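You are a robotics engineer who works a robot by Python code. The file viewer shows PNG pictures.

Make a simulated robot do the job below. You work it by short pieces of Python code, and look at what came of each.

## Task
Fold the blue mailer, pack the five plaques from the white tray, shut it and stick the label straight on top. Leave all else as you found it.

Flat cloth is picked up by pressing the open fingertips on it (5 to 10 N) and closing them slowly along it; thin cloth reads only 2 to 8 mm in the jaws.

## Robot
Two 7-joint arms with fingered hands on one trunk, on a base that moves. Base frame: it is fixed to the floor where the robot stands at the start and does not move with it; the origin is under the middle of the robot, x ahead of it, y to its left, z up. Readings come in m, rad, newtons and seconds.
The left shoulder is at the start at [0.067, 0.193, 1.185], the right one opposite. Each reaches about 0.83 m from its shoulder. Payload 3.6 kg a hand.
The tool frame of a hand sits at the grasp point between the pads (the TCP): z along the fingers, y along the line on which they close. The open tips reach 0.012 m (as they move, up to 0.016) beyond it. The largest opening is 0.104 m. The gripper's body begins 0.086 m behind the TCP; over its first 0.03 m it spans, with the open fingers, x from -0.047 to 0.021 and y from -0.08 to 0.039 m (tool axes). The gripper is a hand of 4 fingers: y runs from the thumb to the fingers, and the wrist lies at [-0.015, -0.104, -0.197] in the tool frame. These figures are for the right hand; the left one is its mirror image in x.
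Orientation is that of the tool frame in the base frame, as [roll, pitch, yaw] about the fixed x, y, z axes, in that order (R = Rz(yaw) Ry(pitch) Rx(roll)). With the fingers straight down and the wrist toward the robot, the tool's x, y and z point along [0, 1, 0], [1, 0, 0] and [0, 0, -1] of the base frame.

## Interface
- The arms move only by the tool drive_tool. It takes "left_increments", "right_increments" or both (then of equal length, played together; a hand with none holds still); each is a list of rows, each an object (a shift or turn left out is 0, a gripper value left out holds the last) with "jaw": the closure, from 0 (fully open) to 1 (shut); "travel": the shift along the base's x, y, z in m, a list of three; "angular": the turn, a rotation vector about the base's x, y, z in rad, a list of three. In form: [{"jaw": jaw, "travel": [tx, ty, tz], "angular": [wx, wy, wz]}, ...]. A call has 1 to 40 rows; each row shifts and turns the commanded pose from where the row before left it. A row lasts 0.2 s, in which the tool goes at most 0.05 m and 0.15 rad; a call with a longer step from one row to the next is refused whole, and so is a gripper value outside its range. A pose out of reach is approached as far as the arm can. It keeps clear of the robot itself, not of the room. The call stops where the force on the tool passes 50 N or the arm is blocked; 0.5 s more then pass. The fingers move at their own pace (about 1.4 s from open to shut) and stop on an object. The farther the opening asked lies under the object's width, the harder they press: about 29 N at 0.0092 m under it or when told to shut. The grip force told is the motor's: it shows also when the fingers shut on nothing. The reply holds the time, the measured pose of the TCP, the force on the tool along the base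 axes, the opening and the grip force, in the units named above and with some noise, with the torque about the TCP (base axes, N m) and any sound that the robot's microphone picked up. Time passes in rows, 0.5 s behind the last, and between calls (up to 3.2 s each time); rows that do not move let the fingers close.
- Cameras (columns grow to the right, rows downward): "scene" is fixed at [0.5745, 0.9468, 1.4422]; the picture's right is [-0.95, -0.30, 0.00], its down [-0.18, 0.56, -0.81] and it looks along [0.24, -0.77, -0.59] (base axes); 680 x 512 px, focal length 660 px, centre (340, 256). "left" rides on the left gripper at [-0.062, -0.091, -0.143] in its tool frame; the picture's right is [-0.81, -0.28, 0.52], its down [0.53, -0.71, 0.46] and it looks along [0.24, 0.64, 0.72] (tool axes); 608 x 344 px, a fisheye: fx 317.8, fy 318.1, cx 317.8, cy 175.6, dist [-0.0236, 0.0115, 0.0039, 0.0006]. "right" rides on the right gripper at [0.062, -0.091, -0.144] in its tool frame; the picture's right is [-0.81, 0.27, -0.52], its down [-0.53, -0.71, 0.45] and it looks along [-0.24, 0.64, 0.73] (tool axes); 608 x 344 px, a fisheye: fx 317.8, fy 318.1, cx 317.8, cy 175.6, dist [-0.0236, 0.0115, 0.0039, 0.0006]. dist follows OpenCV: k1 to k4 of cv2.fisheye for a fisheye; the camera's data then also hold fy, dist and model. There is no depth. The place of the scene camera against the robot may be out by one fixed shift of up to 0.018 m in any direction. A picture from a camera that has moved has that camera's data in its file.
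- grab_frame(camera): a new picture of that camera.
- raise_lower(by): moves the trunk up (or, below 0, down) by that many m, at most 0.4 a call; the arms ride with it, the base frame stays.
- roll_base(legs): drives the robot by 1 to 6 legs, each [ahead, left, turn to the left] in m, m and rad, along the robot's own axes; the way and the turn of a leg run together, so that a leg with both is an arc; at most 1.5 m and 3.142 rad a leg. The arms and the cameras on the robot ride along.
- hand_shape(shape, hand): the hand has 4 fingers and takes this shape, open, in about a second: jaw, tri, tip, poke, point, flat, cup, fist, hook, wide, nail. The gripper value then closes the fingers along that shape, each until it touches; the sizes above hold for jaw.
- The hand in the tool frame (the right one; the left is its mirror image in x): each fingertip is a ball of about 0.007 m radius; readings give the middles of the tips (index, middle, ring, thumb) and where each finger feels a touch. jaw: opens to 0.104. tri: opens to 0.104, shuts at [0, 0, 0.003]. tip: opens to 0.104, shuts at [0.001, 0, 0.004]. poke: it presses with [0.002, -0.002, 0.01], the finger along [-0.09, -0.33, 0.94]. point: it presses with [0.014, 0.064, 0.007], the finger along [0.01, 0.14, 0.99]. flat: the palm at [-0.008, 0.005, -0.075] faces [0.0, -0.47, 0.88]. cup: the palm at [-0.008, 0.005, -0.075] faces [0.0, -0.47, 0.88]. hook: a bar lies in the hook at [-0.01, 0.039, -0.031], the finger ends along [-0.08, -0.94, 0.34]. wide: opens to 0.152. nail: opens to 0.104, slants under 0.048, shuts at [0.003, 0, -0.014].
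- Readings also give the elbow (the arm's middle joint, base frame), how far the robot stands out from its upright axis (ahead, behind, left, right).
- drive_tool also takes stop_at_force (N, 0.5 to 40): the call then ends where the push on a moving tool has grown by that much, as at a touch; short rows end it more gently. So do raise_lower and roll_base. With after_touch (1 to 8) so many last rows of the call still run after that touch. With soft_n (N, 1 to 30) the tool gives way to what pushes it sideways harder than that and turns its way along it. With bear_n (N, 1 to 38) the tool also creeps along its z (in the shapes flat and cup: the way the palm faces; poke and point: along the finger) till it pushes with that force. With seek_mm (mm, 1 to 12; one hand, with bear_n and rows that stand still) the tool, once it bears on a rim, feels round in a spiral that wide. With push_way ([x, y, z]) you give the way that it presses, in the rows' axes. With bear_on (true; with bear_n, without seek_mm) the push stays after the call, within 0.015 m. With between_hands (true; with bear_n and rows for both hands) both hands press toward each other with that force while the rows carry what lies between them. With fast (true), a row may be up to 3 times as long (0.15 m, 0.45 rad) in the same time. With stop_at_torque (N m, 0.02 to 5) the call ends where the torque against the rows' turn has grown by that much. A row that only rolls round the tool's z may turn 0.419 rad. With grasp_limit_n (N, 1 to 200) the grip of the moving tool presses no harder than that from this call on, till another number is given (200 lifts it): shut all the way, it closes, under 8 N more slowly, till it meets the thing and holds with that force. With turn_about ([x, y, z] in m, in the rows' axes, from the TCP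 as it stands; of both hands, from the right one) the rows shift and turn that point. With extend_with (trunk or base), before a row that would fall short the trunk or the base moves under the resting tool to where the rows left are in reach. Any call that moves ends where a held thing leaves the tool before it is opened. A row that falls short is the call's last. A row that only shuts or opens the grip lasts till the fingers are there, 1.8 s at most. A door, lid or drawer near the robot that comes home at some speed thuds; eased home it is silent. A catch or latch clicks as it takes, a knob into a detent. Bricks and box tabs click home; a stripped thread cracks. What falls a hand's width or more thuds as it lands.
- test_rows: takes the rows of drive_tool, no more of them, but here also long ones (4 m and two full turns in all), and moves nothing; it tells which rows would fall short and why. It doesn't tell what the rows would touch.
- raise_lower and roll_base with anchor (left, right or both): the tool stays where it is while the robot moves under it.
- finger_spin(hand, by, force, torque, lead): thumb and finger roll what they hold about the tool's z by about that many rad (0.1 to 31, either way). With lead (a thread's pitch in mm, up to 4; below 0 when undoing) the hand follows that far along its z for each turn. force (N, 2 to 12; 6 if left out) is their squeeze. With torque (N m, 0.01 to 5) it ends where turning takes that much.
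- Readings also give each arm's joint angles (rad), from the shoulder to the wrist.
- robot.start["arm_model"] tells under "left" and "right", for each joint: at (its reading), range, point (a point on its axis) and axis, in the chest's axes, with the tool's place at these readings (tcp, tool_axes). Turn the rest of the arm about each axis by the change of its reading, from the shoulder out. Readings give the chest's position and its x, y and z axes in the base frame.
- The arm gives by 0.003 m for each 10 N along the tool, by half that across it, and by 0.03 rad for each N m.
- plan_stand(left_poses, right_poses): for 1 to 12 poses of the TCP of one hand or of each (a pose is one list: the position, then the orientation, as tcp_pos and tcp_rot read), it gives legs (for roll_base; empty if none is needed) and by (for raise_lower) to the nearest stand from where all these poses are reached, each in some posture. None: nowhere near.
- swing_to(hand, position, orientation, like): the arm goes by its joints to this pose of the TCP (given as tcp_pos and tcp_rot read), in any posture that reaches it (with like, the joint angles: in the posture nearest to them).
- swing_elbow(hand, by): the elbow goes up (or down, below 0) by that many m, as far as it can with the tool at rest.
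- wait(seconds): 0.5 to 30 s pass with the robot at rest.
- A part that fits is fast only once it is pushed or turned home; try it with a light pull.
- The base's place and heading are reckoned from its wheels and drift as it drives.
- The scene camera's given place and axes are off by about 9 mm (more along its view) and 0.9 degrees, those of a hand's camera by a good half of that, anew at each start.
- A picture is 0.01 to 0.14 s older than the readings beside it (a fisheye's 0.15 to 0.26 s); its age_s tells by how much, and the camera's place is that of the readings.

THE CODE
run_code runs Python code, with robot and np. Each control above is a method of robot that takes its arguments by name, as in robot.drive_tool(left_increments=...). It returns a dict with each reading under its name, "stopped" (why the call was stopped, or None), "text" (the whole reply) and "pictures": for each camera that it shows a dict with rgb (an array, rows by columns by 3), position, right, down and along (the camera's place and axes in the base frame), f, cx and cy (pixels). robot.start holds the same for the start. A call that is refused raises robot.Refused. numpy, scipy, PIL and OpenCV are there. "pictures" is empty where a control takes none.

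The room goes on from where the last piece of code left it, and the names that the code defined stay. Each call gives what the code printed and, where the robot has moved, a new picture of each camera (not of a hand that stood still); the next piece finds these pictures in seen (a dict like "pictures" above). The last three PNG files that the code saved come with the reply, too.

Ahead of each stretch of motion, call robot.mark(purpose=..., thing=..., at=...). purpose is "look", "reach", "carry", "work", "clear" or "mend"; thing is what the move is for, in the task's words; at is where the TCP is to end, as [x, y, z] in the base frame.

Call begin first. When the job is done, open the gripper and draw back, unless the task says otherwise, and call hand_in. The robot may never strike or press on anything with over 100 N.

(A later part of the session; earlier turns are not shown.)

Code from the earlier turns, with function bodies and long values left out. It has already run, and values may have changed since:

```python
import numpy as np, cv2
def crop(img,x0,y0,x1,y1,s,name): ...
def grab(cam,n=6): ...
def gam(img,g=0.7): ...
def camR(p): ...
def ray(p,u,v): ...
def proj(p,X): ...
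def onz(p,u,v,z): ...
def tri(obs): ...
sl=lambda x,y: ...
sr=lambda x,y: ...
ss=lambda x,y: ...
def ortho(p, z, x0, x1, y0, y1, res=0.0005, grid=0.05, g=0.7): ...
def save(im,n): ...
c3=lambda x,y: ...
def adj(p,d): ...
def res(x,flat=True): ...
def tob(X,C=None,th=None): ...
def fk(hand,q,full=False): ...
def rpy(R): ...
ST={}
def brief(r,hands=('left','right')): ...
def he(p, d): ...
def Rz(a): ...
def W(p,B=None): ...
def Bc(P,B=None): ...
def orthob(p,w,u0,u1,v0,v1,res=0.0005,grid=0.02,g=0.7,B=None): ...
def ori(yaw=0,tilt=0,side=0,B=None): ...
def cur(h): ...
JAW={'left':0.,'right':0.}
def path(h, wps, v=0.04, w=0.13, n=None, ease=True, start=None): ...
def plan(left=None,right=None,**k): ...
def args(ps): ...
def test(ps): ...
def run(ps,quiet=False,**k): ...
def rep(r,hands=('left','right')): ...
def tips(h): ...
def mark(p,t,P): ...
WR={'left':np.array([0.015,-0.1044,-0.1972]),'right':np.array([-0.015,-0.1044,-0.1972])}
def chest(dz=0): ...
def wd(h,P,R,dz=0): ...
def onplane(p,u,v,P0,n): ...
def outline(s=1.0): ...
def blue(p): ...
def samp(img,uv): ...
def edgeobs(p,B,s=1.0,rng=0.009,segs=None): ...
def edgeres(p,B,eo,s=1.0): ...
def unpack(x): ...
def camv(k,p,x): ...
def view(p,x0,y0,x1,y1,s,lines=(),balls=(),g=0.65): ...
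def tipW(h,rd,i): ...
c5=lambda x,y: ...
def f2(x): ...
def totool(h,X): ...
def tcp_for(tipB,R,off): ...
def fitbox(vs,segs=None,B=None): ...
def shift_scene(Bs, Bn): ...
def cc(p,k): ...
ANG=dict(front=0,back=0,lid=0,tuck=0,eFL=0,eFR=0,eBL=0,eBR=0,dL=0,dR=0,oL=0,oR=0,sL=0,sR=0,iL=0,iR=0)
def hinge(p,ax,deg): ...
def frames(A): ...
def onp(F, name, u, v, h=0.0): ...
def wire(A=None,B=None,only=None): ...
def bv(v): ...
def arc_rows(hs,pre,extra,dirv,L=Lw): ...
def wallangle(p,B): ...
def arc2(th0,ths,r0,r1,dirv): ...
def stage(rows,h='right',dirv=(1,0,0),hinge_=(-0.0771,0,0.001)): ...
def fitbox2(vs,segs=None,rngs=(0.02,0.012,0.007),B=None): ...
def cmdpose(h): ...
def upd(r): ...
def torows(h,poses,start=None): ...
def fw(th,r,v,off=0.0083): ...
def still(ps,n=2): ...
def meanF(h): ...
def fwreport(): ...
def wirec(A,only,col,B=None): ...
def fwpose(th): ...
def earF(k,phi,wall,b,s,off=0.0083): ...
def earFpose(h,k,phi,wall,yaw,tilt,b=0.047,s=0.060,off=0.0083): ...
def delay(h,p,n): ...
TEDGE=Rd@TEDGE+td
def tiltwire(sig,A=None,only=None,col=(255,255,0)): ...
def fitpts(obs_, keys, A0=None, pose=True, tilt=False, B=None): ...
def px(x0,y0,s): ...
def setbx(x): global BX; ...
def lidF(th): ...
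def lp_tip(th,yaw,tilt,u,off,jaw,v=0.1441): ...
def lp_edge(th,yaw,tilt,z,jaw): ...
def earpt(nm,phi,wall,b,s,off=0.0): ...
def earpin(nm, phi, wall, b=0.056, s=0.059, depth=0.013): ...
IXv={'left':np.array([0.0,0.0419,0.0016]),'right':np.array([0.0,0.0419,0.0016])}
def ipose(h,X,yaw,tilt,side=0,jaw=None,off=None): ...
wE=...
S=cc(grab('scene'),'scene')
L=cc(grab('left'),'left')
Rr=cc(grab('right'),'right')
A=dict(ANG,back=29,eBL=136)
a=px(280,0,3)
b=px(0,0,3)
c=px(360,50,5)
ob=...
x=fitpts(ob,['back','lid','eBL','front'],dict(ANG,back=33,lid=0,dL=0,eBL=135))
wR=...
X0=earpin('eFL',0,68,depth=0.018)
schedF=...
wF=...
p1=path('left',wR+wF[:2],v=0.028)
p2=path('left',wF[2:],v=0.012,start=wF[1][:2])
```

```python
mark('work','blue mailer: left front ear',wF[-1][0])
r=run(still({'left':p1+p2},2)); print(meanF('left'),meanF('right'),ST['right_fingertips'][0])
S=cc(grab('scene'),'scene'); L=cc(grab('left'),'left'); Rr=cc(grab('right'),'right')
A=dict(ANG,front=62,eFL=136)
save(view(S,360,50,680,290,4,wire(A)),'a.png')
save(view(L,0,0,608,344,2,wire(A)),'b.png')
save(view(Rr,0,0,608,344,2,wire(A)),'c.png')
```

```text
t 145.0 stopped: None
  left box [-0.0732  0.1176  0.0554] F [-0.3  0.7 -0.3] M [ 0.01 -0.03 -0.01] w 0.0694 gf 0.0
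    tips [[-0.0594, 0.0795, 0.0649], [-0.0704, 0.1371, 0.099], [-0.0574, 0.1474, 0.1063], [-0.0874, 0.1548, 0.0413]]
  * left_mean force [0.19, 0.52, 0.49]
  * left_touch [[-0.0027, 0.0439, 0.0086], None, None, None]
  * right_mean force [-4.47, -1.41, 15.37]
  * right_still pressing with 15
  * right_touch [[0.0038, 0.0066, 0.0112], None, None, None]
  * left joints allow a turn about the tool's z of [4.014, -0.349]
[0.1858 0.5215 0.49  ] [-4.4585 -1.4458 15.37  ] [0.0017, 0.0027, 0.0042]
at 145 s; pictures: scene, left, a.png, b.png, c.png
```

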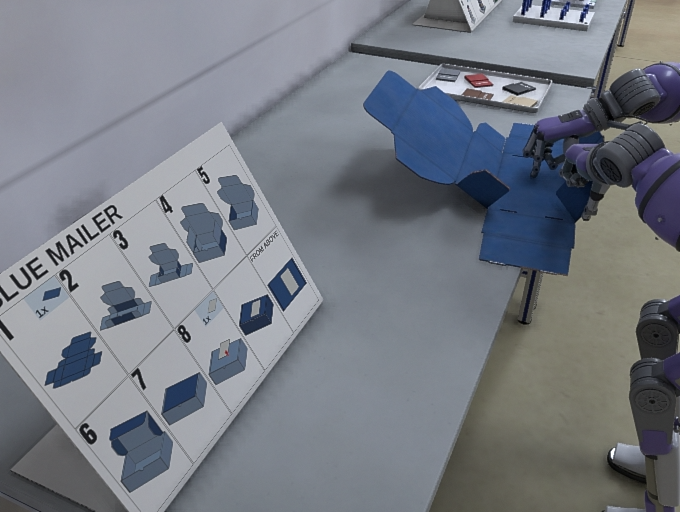

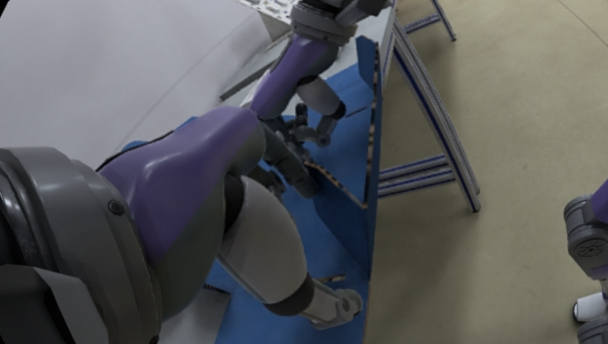

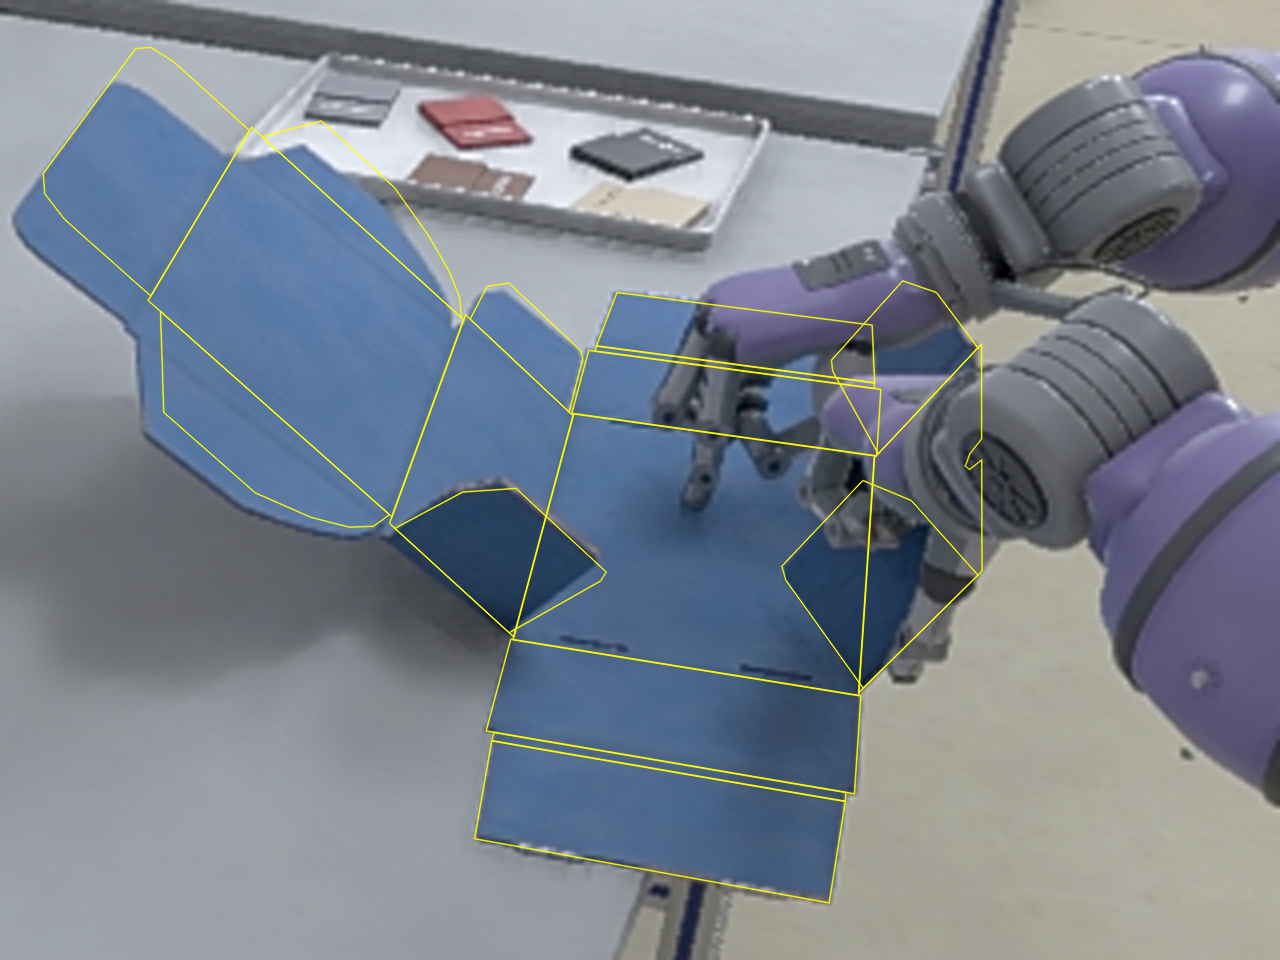

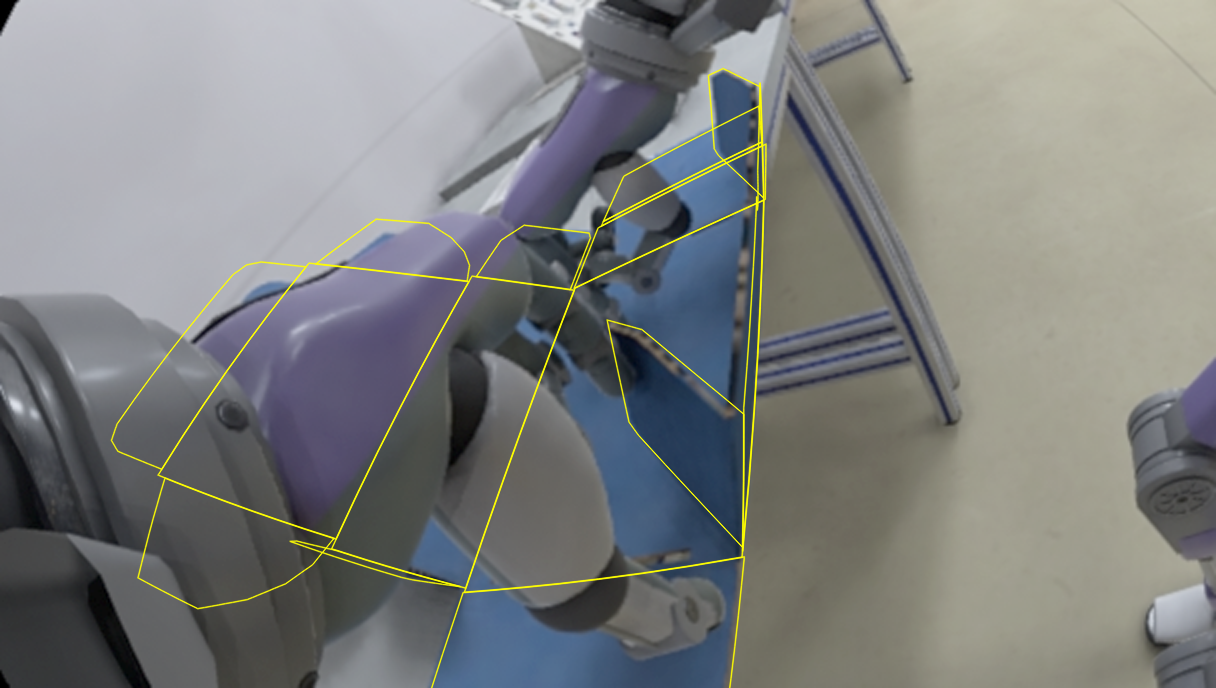

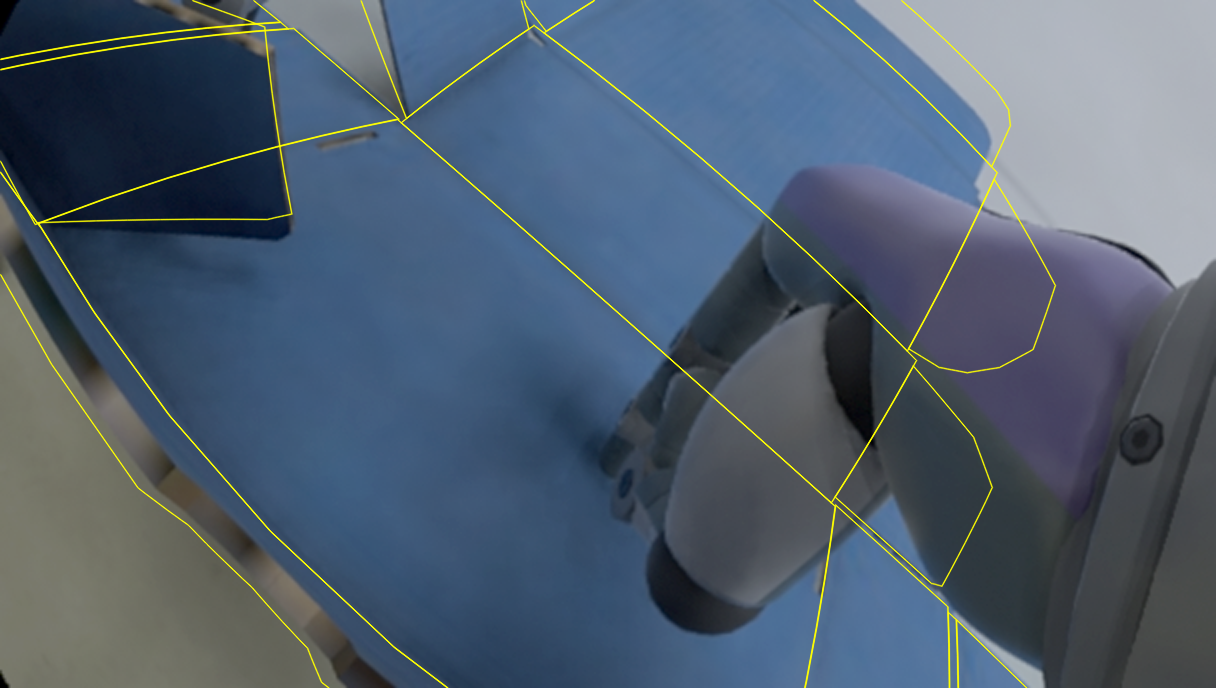

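```python
def sidept(k,al,de,u,r,off=0.0,pn='i'):
    m=1 if k=='L' else -1; F=frames(dict(ANG,**{'o'+k:al,'s'+k:de/2,'i'+k:de/2}))
    return onp(F,pn+k,u,m*((0.2075 if pn=='i' else 0.120)+r),-off)
def thJ(c): return np.array([0,-(0.060-0.052*c),0.0025])
def ixJ(h,c): return np.array([0.006 if h=='right' else -0.006,0.059-0.052*c,0.0035])
R=ori(-90,48)
Pst=tcp_for([-0.028,0.322,0.012],R,thJ(0))
wG=[ipose('left',earpin('eFL',108,65,b=0.052)+[0,0,0.003],-72,17),ipose('left',earpin('eFL',74,68,b=0.054)+[0.002,0.004,0.004],-76,21),ipose('left',[-0.034,0.19,0.085],-82,32),(Pst,R,None)]
for P,R_,j in wG: print(Bc(P),'thumb',Bc(P+R_@np.array([0,-0.042,0.002])),round(wd('left',P,R_),3))
ps=plan(left=wG,v=0.025)
t=test(ps)
if 'every row' in t:
    mark('reach','blue mailer: left side wall',Pst); r=run(ps,quiet=True)
    r=upd(robot.hand_shape(shape='jaw',hand='left')); JAW['left']=0.0; rep(r,['left']); print(ST['right_fingertips'][0])
    S=cc(grab('scene'),'scene'); L=cc(grab('left'),'left'); Rr=cc(grab('right'),'right')
    ANG.update(back=32,eFL=68,front=67)
    save(view(S,360,50,680,330,4,wire()),'a.png')
    save(view(L,0,0,608,344,2,wire()),'b.png')
    save(view(Rr,0,0,608,344,2,wire()),'c.png')
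```

```text
[-0.0587  0.1447  0.0646] thumb [-0.0709  0.1824  0.0504] 0.281
[-0.0574  0.1831  0.0622] thumb [-0.0667  0.2204  0.0453] 0.312
[-0.0391  0.226   0.0642] thumb [-0.0439  0.2602  0.0402] 0.383
[-0.028   0.2837  0.0583] thumb [-0.028   0.3103  0.0257] 0.486
{'left': 9} every row is in reach
left fingertips at the last pose, as now bent (base frame): [[0.513, 0.005, 0.869], [0.523, 0.072, 0.868], [0.539, 0.08, 0.871], [0.514, 0.062, 0.806]]
t 148.2 stopped: None
  left box [-0.0255  0.2843  0.0583] F [-0.6  0.7 -0.3] M [ 0.02  0.02 -0.01] w 0.0934 gf 0.0
    tips [[-0.0312, 0.244, 0.099], [-0.0147, 0.2454, 0.0935], [0.0008, 0.2492, 0.0942], [-0.0255, 0.3224, 0.0136]]
  * right_still pressing with 15
  * right_touch [[0.0033, 0.007, 0.0105], None, None, None]
[0.0017, 0.0027, 0.0042]
at 148 s; pictures: scene, left, a.png, b.png, c.png
```

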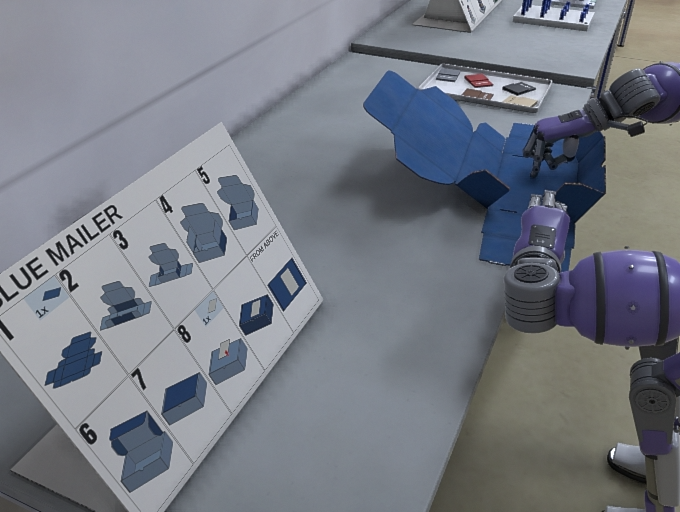

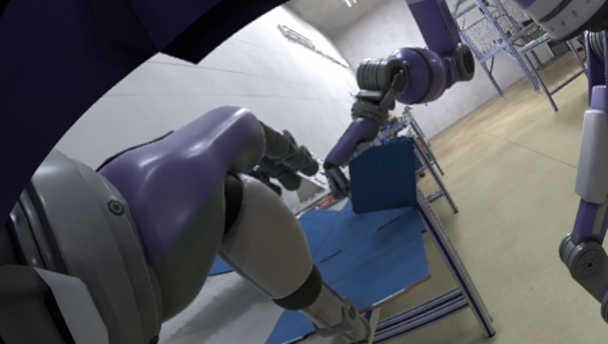

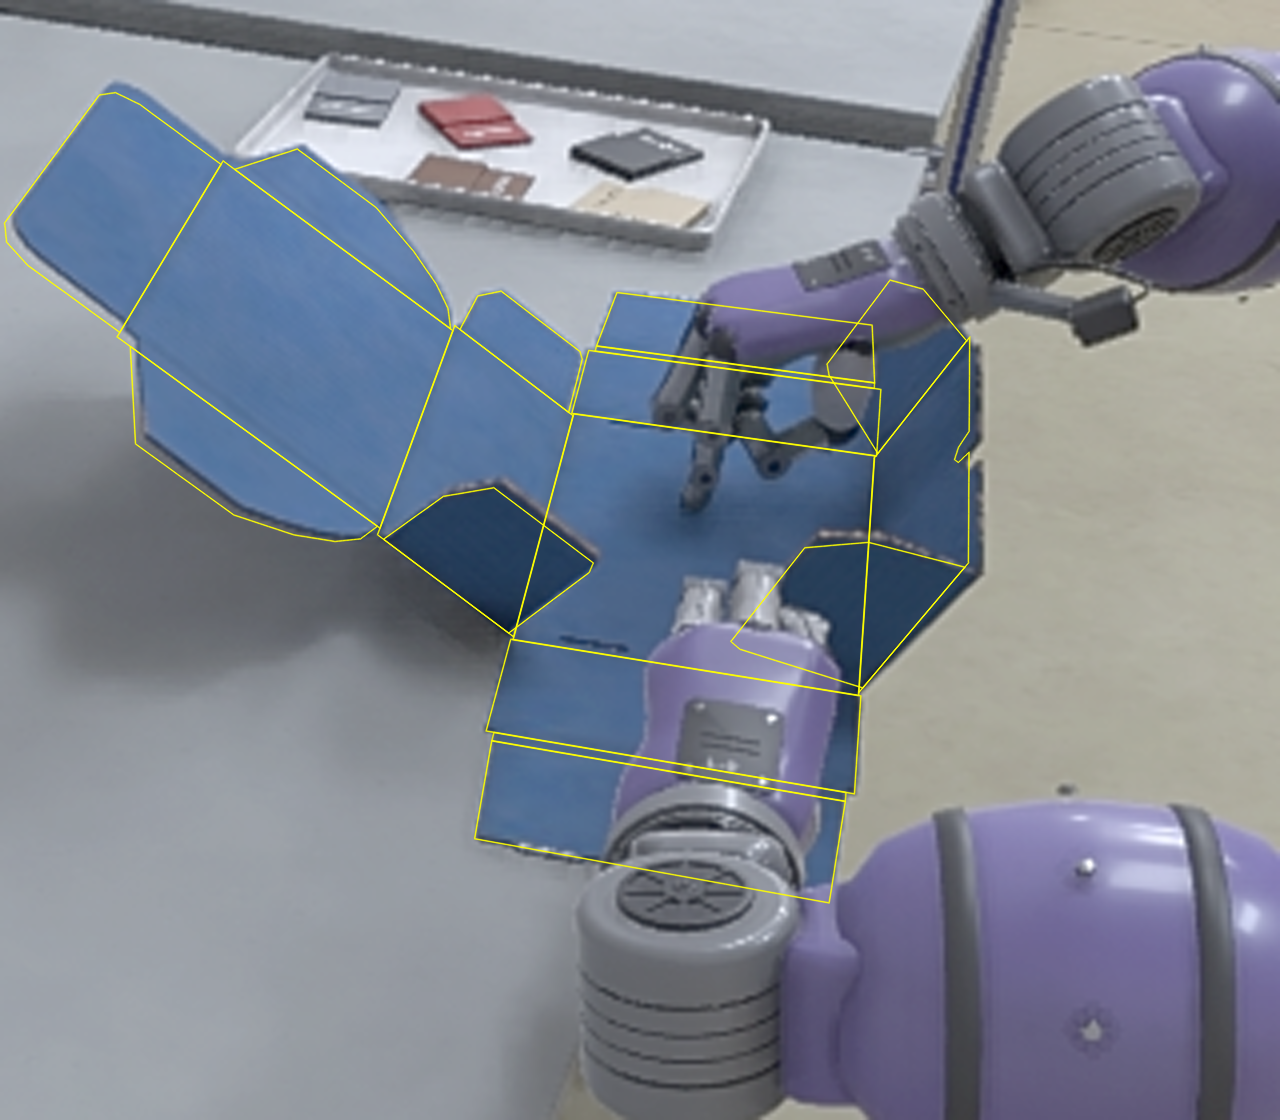

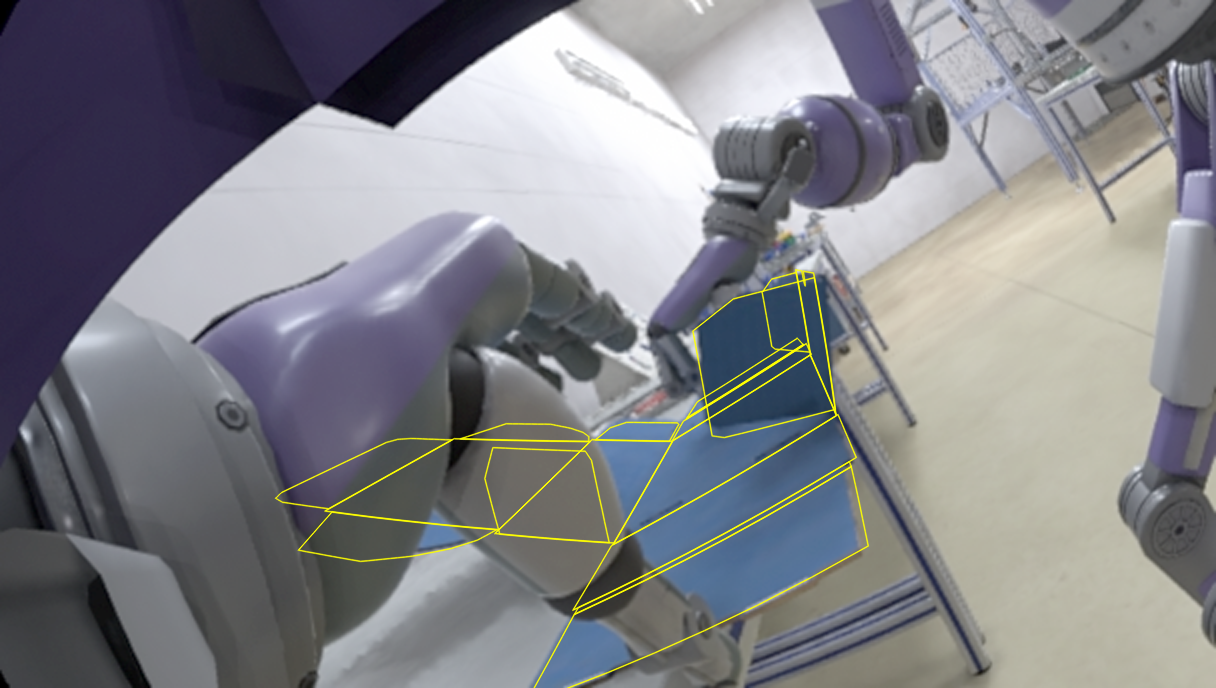

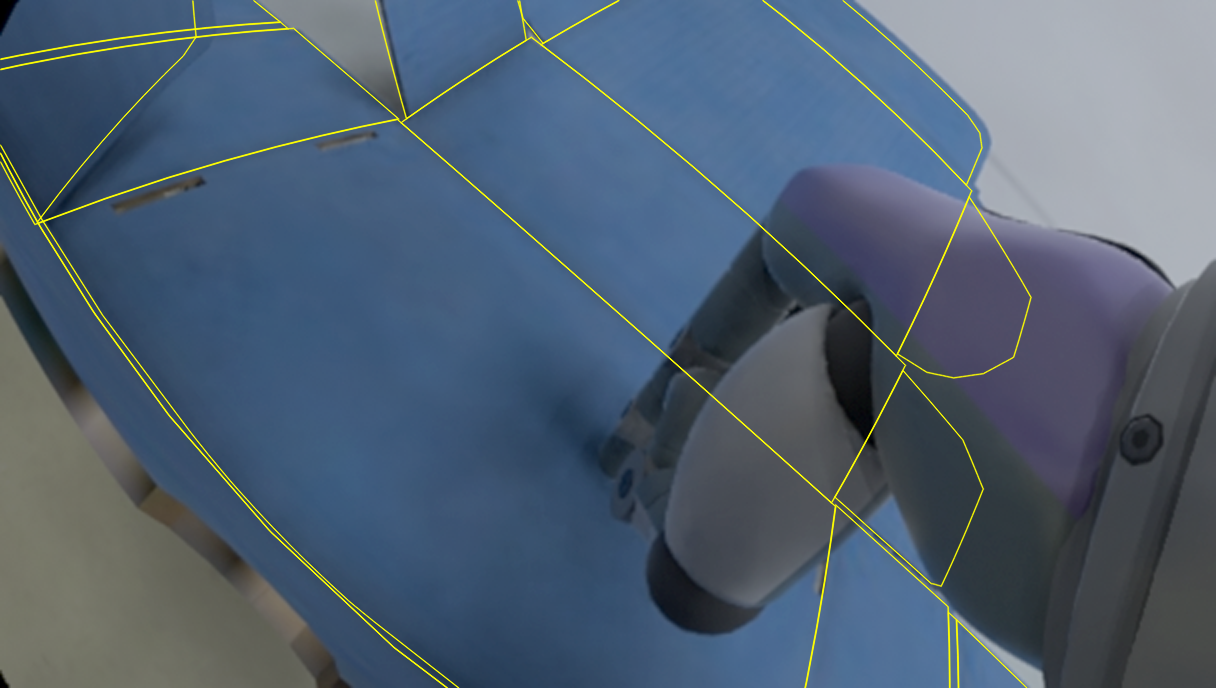

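```python
ANG.update(back=33,front=61,eFL=71,eBL=71,lid=-1)
def thpose(X,yaw,tilt,c,side=0):
    R=ori(yaw,tilt,side); return (tcp_for(np.array(X,float),R,thJ(c)),R,c)
def pinchpose(k,al,de,u,r,yaw,tilt,c=1.0):
    R=ori(yaw,tilt); return (tcp_for(sidept(k,al,de,u,r),R,np.array([0,0,0.003])),R,c)
U0=-0.027
wH=[thpose([U0,0.312,-0.008],-90,48,0.25),thpose([U0,0.298,-0.017],-90,48,0.42),thpose([U0,0.270,-0.016],-90,48,0.42)]
wI=[thpose(sidept('L',a,d,U0,0.061,0.0085),-90,t,c) for a,d,t,c in[(6,5,47,0.42),(16,8,45,0.44),(30,9,39,0.5),(46,9,31,0.56),(62,9,21,0.63),(78,10,10,0.71),(91,13,-3,0.8)]]
wJ=[pinchpose('L',91,14,U0,0.061,-90,-7)]
wK=[pinchpose('L',a,d,U0,0.061,-90,t) for a,d,t in[(84,30,-13),(72,52,-20),(58,76,-27),(41,103,-34)]]
for P,R,j in wH+wI+wJ+wK: print(Bc(P),round(wd('left',P,R),3),j)
p1=path('left',wH,v=0.012); JAWs=JAW['left']; JAW['left']=0.42
p2=path('left',wI,v=0.018,start=wH[-1][:2]); JAW['left']=0.8
p3=path('left',wJ,n=2,start=wI[-1][:2]); JAW['left']=1.0
p4=path('left',wK,v=0.008,start=wJ[-1][:2]); JAW['left']=JAWs
test({'left':p1+p2+p3+p4})
```

```text
[-0.027   0.2824  0.0286] 0.504 0.25
[-0.027   0.2743  0.013 ] 0.51 0.42
[-0.027   0.2463  0.014 ] 0.496 0.42
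[-0.0269  0.2429  0.043 ] 0.472 0.42
[-0.0269  0.2373  0.0702] 0.447 0.44
[-0.0269  0.2221  0.0997] 0.407 0.5
[-0.0269  0.196   0.1266] 0.362 0.56
[-0.0269  0.163   0.1446] 0.322 0.63
[-0.0269  0.1252  0.1528] 0.298 0.71
[-0.0269  0.0921  0.1502] 0.296 0.8
[-0.0269  0.1009  0.1493] 0.296 1.0
[-0.0269  0.1013  0.1457] 0.3 1.0
[-0.0269  0.1082  0.137 ] 0.307 1.0
[-0.0269  0.1176  0.1219] 0.315 1.0
[-0.0269  0.1287  0.0984] 0.327 1.0
{'left': 34} every row is in reach
left fingertips at the last pose, as now bent (base frame): [[0.504, -0.169, 0.844], [0.521, -0.168, 0.843], [0.537, -0.17, 0.846], [0.511, -0.071, 0.912]]
at 148 s; pictures: scene
```

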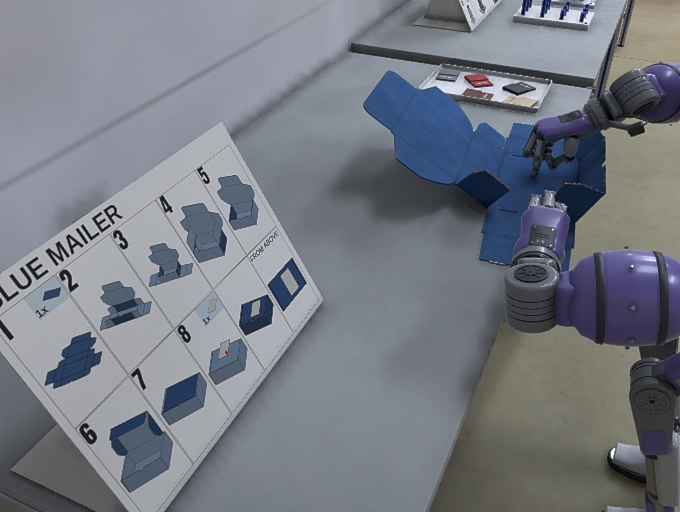

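```python
wH=[thpose([U0,0.312,-0.008],-86,44,0.25),thpose([U0,0.298,-0.018],-84,42,0.42),thpose([U0,0.271,-0.017],-84,42,0.42)]
wI=[thpose(sidept('L',a,d,U0,0.061,o),y,t,c) for a,d,y,t,c,o in[(6,5,-85,42,0.42,0.011),(16,8,-87,41,0.44,0.010),(30,9,-89,37,0.5,0.009),(46,9,-90,30,0.56,0.0085),(62,9,-90,21,0.63,0.008),(78,10,-90,10,0.71,0.008),(91,13,-90,-3,0.8,0.008)]]
p1=path('left',wH,v=0.012); JAW['left']=0.42
p2=path('left',wI,v=0.017,start=wH[-1][:2]); JAW['left']=0.0
for P,R,j in wH: print(Bc(P+R@WR['left']))
mark('work','blue mailer: left side wall',wI[-1][0])
r=run(still({'left':p1+p2},2)); print(meanF('left'),meanF('right'),ST['right_fingertips'][0],ST['left_fingertips'])
S=cc(grab('scene'),'scene'); L=cc(grab('left'),'left'); Rr=cc(grab('right'),'right')
A=dict(ANG,oL=91,sL=6.5,iL=6.5,eFL=93,eBL=92)
save(view(S,360,50,680,330,4,wire(A)),'a.png')
save(view(L,0,0,608,344,2,wire(A)),'b.png')
save(view(Rr,0,0,608,344,2,wire(A)),'c.png')
```

```text
[-0.0246  0.4926  0.0958]
[-0.0312  0.4814  0.0861]
[-0.0312  0.4544  0.0871]
t 154.1 stopped: None
  left box [-0.029   0.0919  0.1486] F [0.8 1.7 0.2] M [ 0.02 -0.01 -0.02] w 0.0153 gf 0.1
    tips [[-0.0346, 0.0811, 0.1453], [-0.0178, 0.0767, 0.1447], [-0.0006, 0.0801, 0.1487], [-0.0292, 0.1008, 0.1479]]
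  * left_mean force [0.07, 0.29, 1.36]
  * left_touch [None, None, None, [0.0001, -0.0014, 0.0031]]
  * right_mean force [-3.72, -0.92, 15.87]
  * right_still pressing with 15
  * right_touch [[0.004, 0.0075, 0.0108], None, None, None]
  * left joints allow a turn about the tool's z of [3.316, -0.524]
[0.0677 0.2906 1.36  ] [-3.7125 -0.9498 15.87  ] [0.0017, 0.0027, 0.0042] [[-0.0056, 0.011, 0.0028], [0.0112, 0.0154, 0.0032], [0.0284, 0.0117, -0.0006], [-0.0002, -0.0088, 0.0011]]
at 154 s; pictures: scene, left, a.png, b.png, c.png
```

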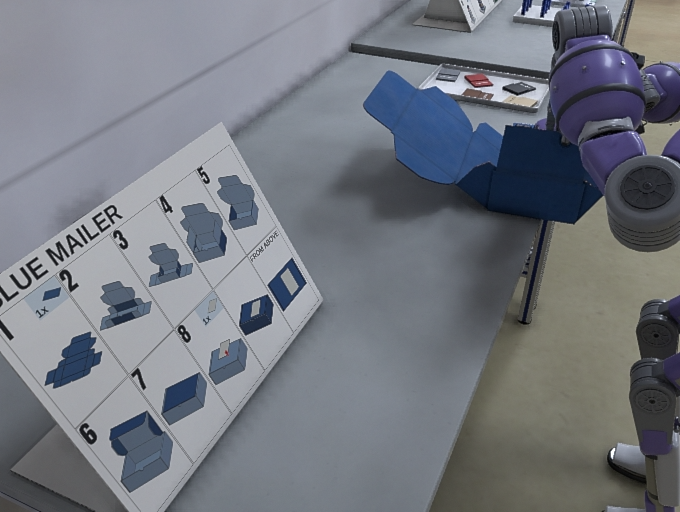

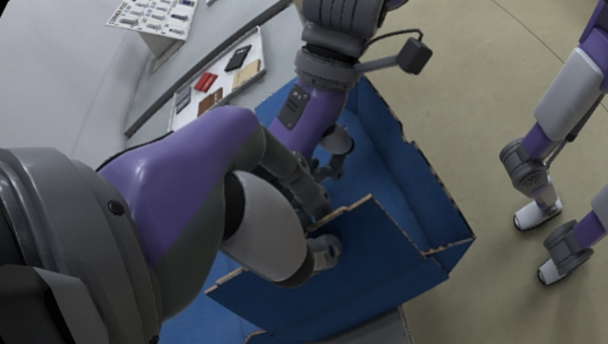

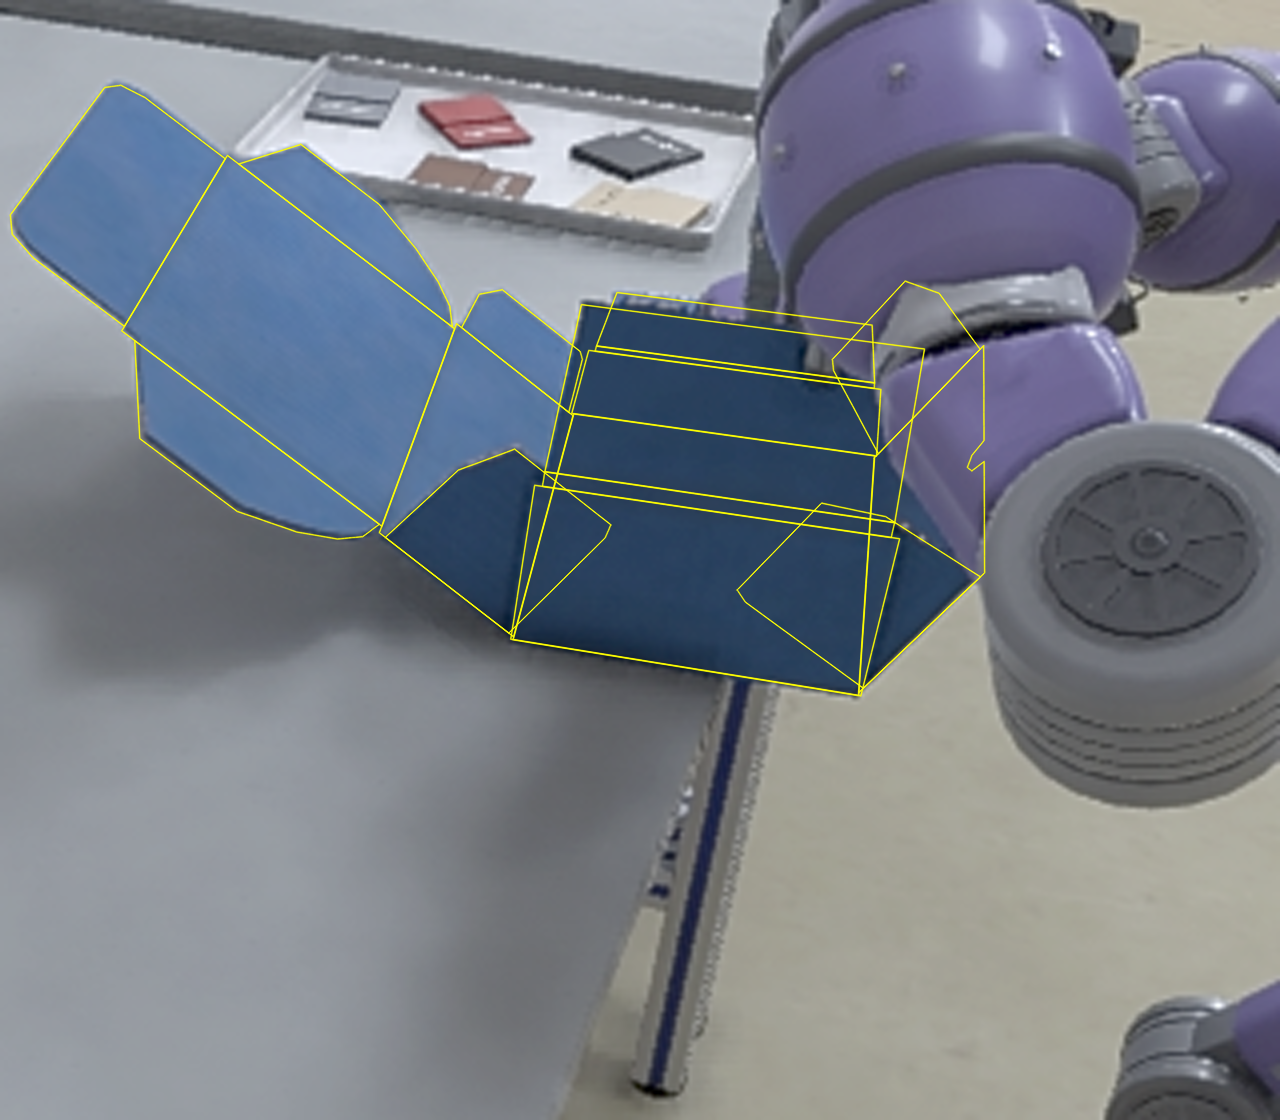

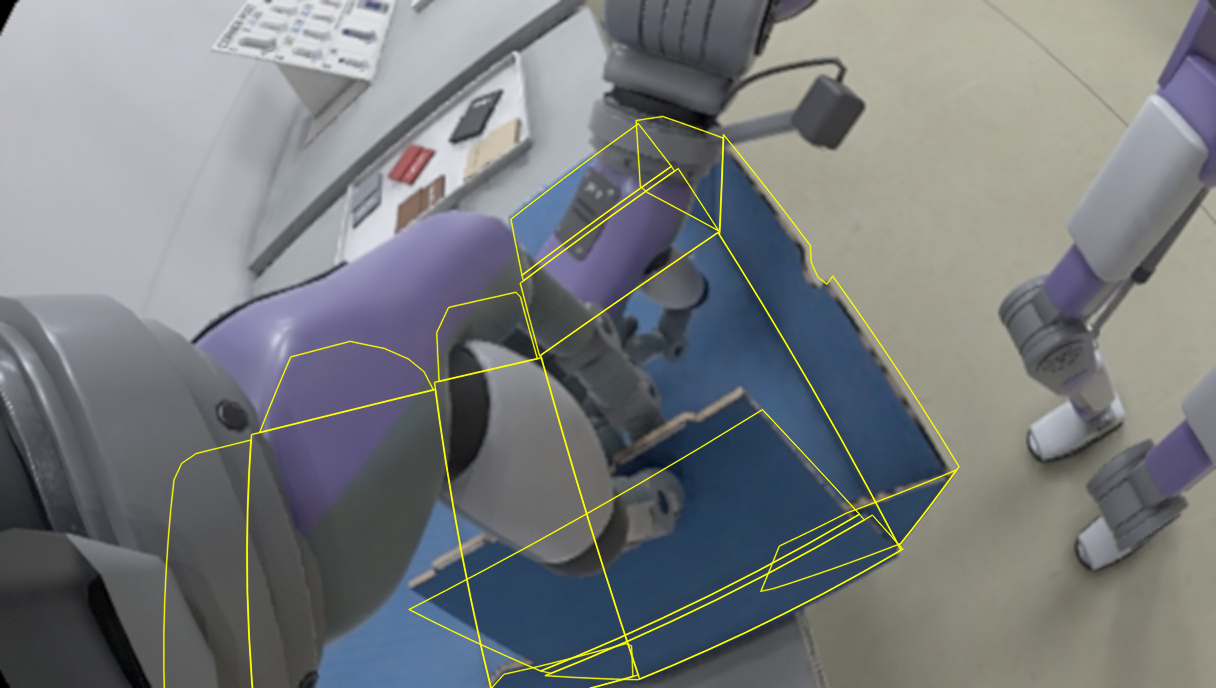

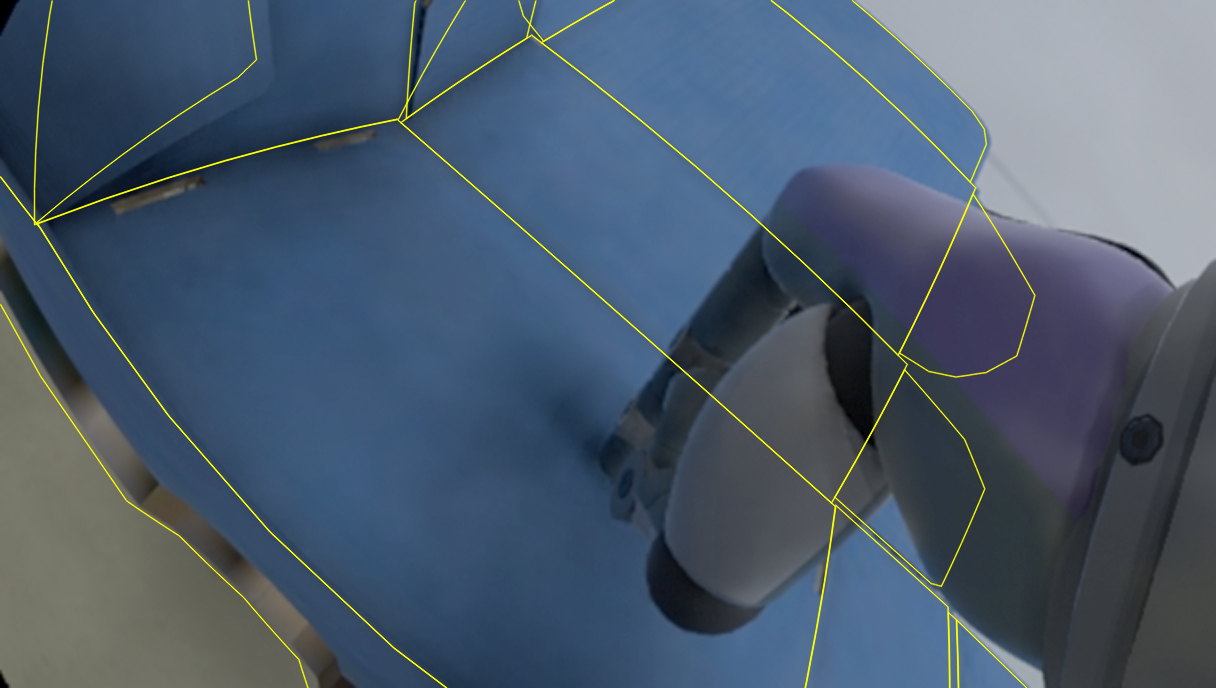

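```python
U0=-0.028
wK=[pinchpose('L',a,d,U0,0.0605,-90,t) for a,d,t in[(88,36,-13),(76,58,-21),(60,80,-28),(42,103,-34)]]
for P,R,j in wK: print(Bc(P))
P,R=cur('left'); R0=ori(-90,-6)
p3=[(P,R0,1.0)]*3
JAW['left']=1.0; p4=path('left',wK,v=0.008,start=(P,R0))
mark('work','blue mailer: left inner wall',wK[-1][0])
r=run(still({'left':p3+p4},2),grasp_limit_n=16); print(meanF('left'),meanF('right'),ST['right_fingertips'][0],ST['left_fingertips'])
S=cc(grab('scene'),'scene'); L=cc(grab('left'),'left'); Rr=cc(grab('right'),'right')
A=dict(ANG,oL=42,sL=51.5,iL=51.5)
save(view(S,360,50,680,330,4,wire(A)),'a.png')
save(view(L,0,0,608,344,2,wire(A)),'b.png')
```

```text
[-0.0279  0.0859  0.1403]
[-0.0279  0.0941  0.1313]
[-0.0279  0.1107  0.1183]
[-0.0279  0.1275  0.0983]
t 154.8 stopped: stopped in row 1 (left hand): the held thing left the tool; the commanded pose is now the measured one
  left box [-0.0287  0.0918  0.1489] F [-0.1  0.9  0. ] M [ 0.02 -0.01  0.  ] w 0.0227 gf 0.0
    tips [[-0.0341, 0.0752, 0.1441], [-0.0177, 0.0748, 0.145], [-0.0003, 0.0742, 0.1478], [-0.0297, 0.1156, 0.1461]]
  * left_touch [None, None, None, [0.0002, -0.0171, 0.0045]]
  * right_still pressing with 15
  * right_touch [[0.0041, 0.0067, 0.0105], None, None, None]
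  * left joints allow a turn about the tool's z of [3.316, -0.524]
  * stopped in row 1 (left hand) the held thing left the tool; the commanded pose is now the measured one
Traceback (most recent call last):
  File "code92", line 8, in <module>
    r=run(still({'left':p3+p4},2),grasp_limit_n=16); print(meanF('left'),meanF('right'),ST['right_fingertips'][0],ST['left_fingertips'])
                                                           ~~~~~^^^^^^^^
  File "code50", line 15, in meanF
    def meanF(h): return Rz(BX['th']).T@np.array(ST[h+'_mean force'])
                                                 ~~^^^^^^^^^^^^^^^^^
KeyError: 'left_mean force'
at 155 s; pictures: scene, left
```

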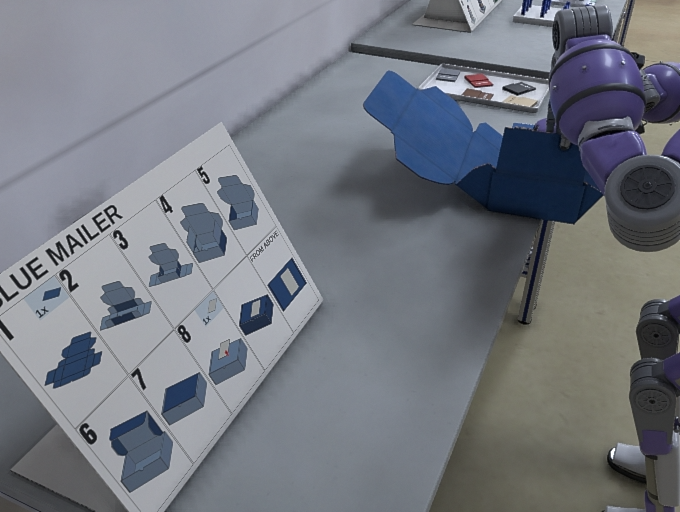

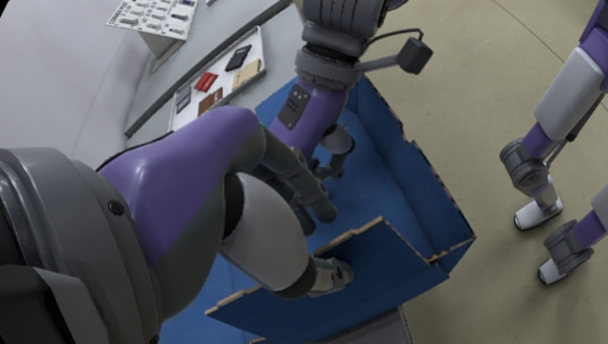

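```python
P,R=cur('left'); R0=ori(-90,-7); JAW['left']=0.8
P1=W([U0,0.099,0.1485])
p3=[((P+P1)/2,R0,1.0),(P1,R0,1.0),(P1,R0,1.0),(P1,R0,1.0)]
r=run({'left':p3},grasp_limit_n=16); print(ST['left_fingertips'])
```

```text
t 156.1 stopped: None
  left box [-0.0278  0.099   0.1476] F [ 1.   1.2 -0.7] M [ 0.   -0.02  0.  ] w 0.0102 gf 16.0
    tips [[-0.0333, 0.0973, 0.1455], [-0.0169, 0.0956, 0.1445], [0.0004, 0.0968, 0.1463], [-0.028, 0.1122, 0.1484]]
  * left_mean force [0.06, 0.35, 0.37]
  * left_touch [[-0.0068, -0.0033, 0.0014], None, [0.028, -0.0024, 0.0], [0.0002, -0.0072, 0.0013]]
  * right_mean force [-3.83, -1.06, 14.94]
  * right_still pressing with 15
  * right_touch [[0.004, 0.0068, 0.0109], None, None, None]
  * left joints allow a turn about the tool's z of [3.316, -0.524]
[[-0.0055, 0.002, 0.0019], [0.0109, 0.0038, 0.0026], [0.0282, 0.0023, 0.001], [-0.0003, -0.0132, 0.0008]]
at 156 s; pictures: scene, left
```

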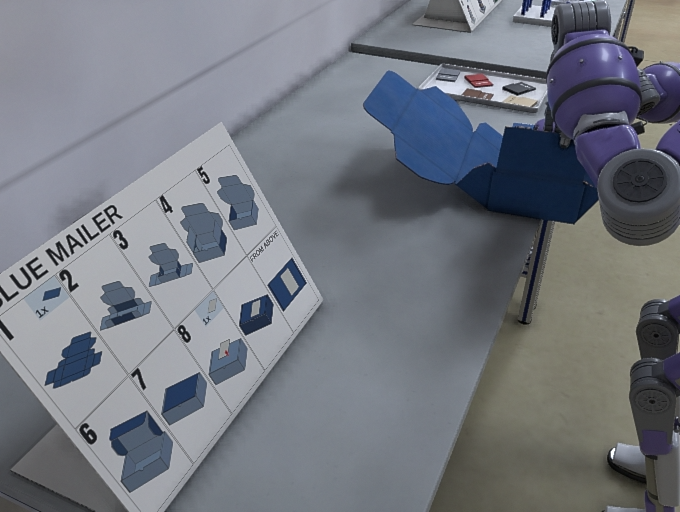

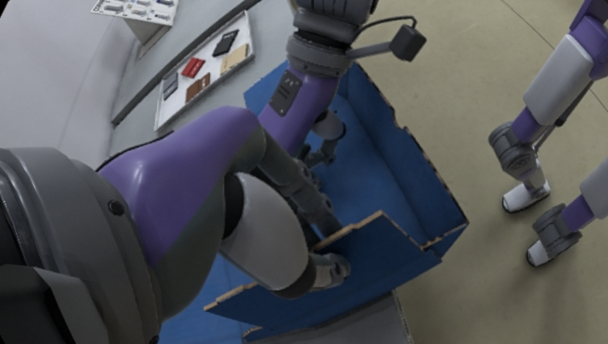

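```python
PO=np.array([0,-0.0055,0.0014])
def pinchpose(k,al,de,u,r,yaw,tilt,c=1.0,po=None):
    R=ori(yaw,tilt); return (tcp_for(sidept(k,al,de,u,r),R,PO if po is None else po),R,c)
wK=[pinchpose('L',a,d,U0,0.0605,-90,t) for a,d,t in[(91,19,-10),(85,39,-15),(74,60,-22),(59,81,-28),(42,103,-34)]]
mark('work','blue mailer: left inner wall',wK[-1][0])
r=run(still(plan(left=wK,v=0.008),2))
if not r['stopped']: print(meanF('left'),meanF('right'))
print(ST['right_fingertips'][0],ST['left_fingertips'])
S=cc(grab('scene'),'scene'); L=cc(grab('left'),'left'); Rr=cc(grab('right'),'right')
A=dict(ANG,oL=42,sL=51.5,iL=51.5)
save(view(S,360,50,680,330,4,wire(A)),'a.png')
save(view(L,0,0,608,344,2,wire(A)),'b.png')
save(view(Rr,0,0,608,344,2,wire(A)),'c.png')
```

```text
t 159.2 stopped: None
  left box [-0.0287  0.1227  0.0959] F [ 4.9 -0.7  2.2] M [ 0.03  0.01 -0.04] w 0.0022 gf 15.8
    tips [[-0.0367, 0.1237, 0.0928], [-0.0181, 0.1238, 0.0929], [-0.0005, 0.1213, 0.0939], [-0.0299, 0.1339, 0.1007]]
  * left_mean force [3.4, 0.3, 2.19]
  * left_touch [[-0.0085, -0.0047, 0.0016], [0.0101, -0.004, 0.0017], [0.0281, -0.0032, -0.0003], [-0.001, -0.007, 0.0022]]
  * right_mean force [-2.08, -0.13, 15.35]
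  * right_still pressing with 15
  * right_touch [[0.0042, 0.0059, 0.0121], None, None, None]
  * left joints allow a turn about the tool's z of [3.316, -1.745]
[3.3975 0.3273 2.19  ] [-2.0789 -0.1467 15.35  ]
[0.0017, 0.0027, 0.0042] [[-0.0081, 0.0009, 0.0031], [0.0105, 0.0008, 0.0031], [0.0282, 0.0023, 0.001], [-0.0012, -0.0119, 0.0023]]
at 159 s; pictures: scene, left, a.png, b.png, c.png
```

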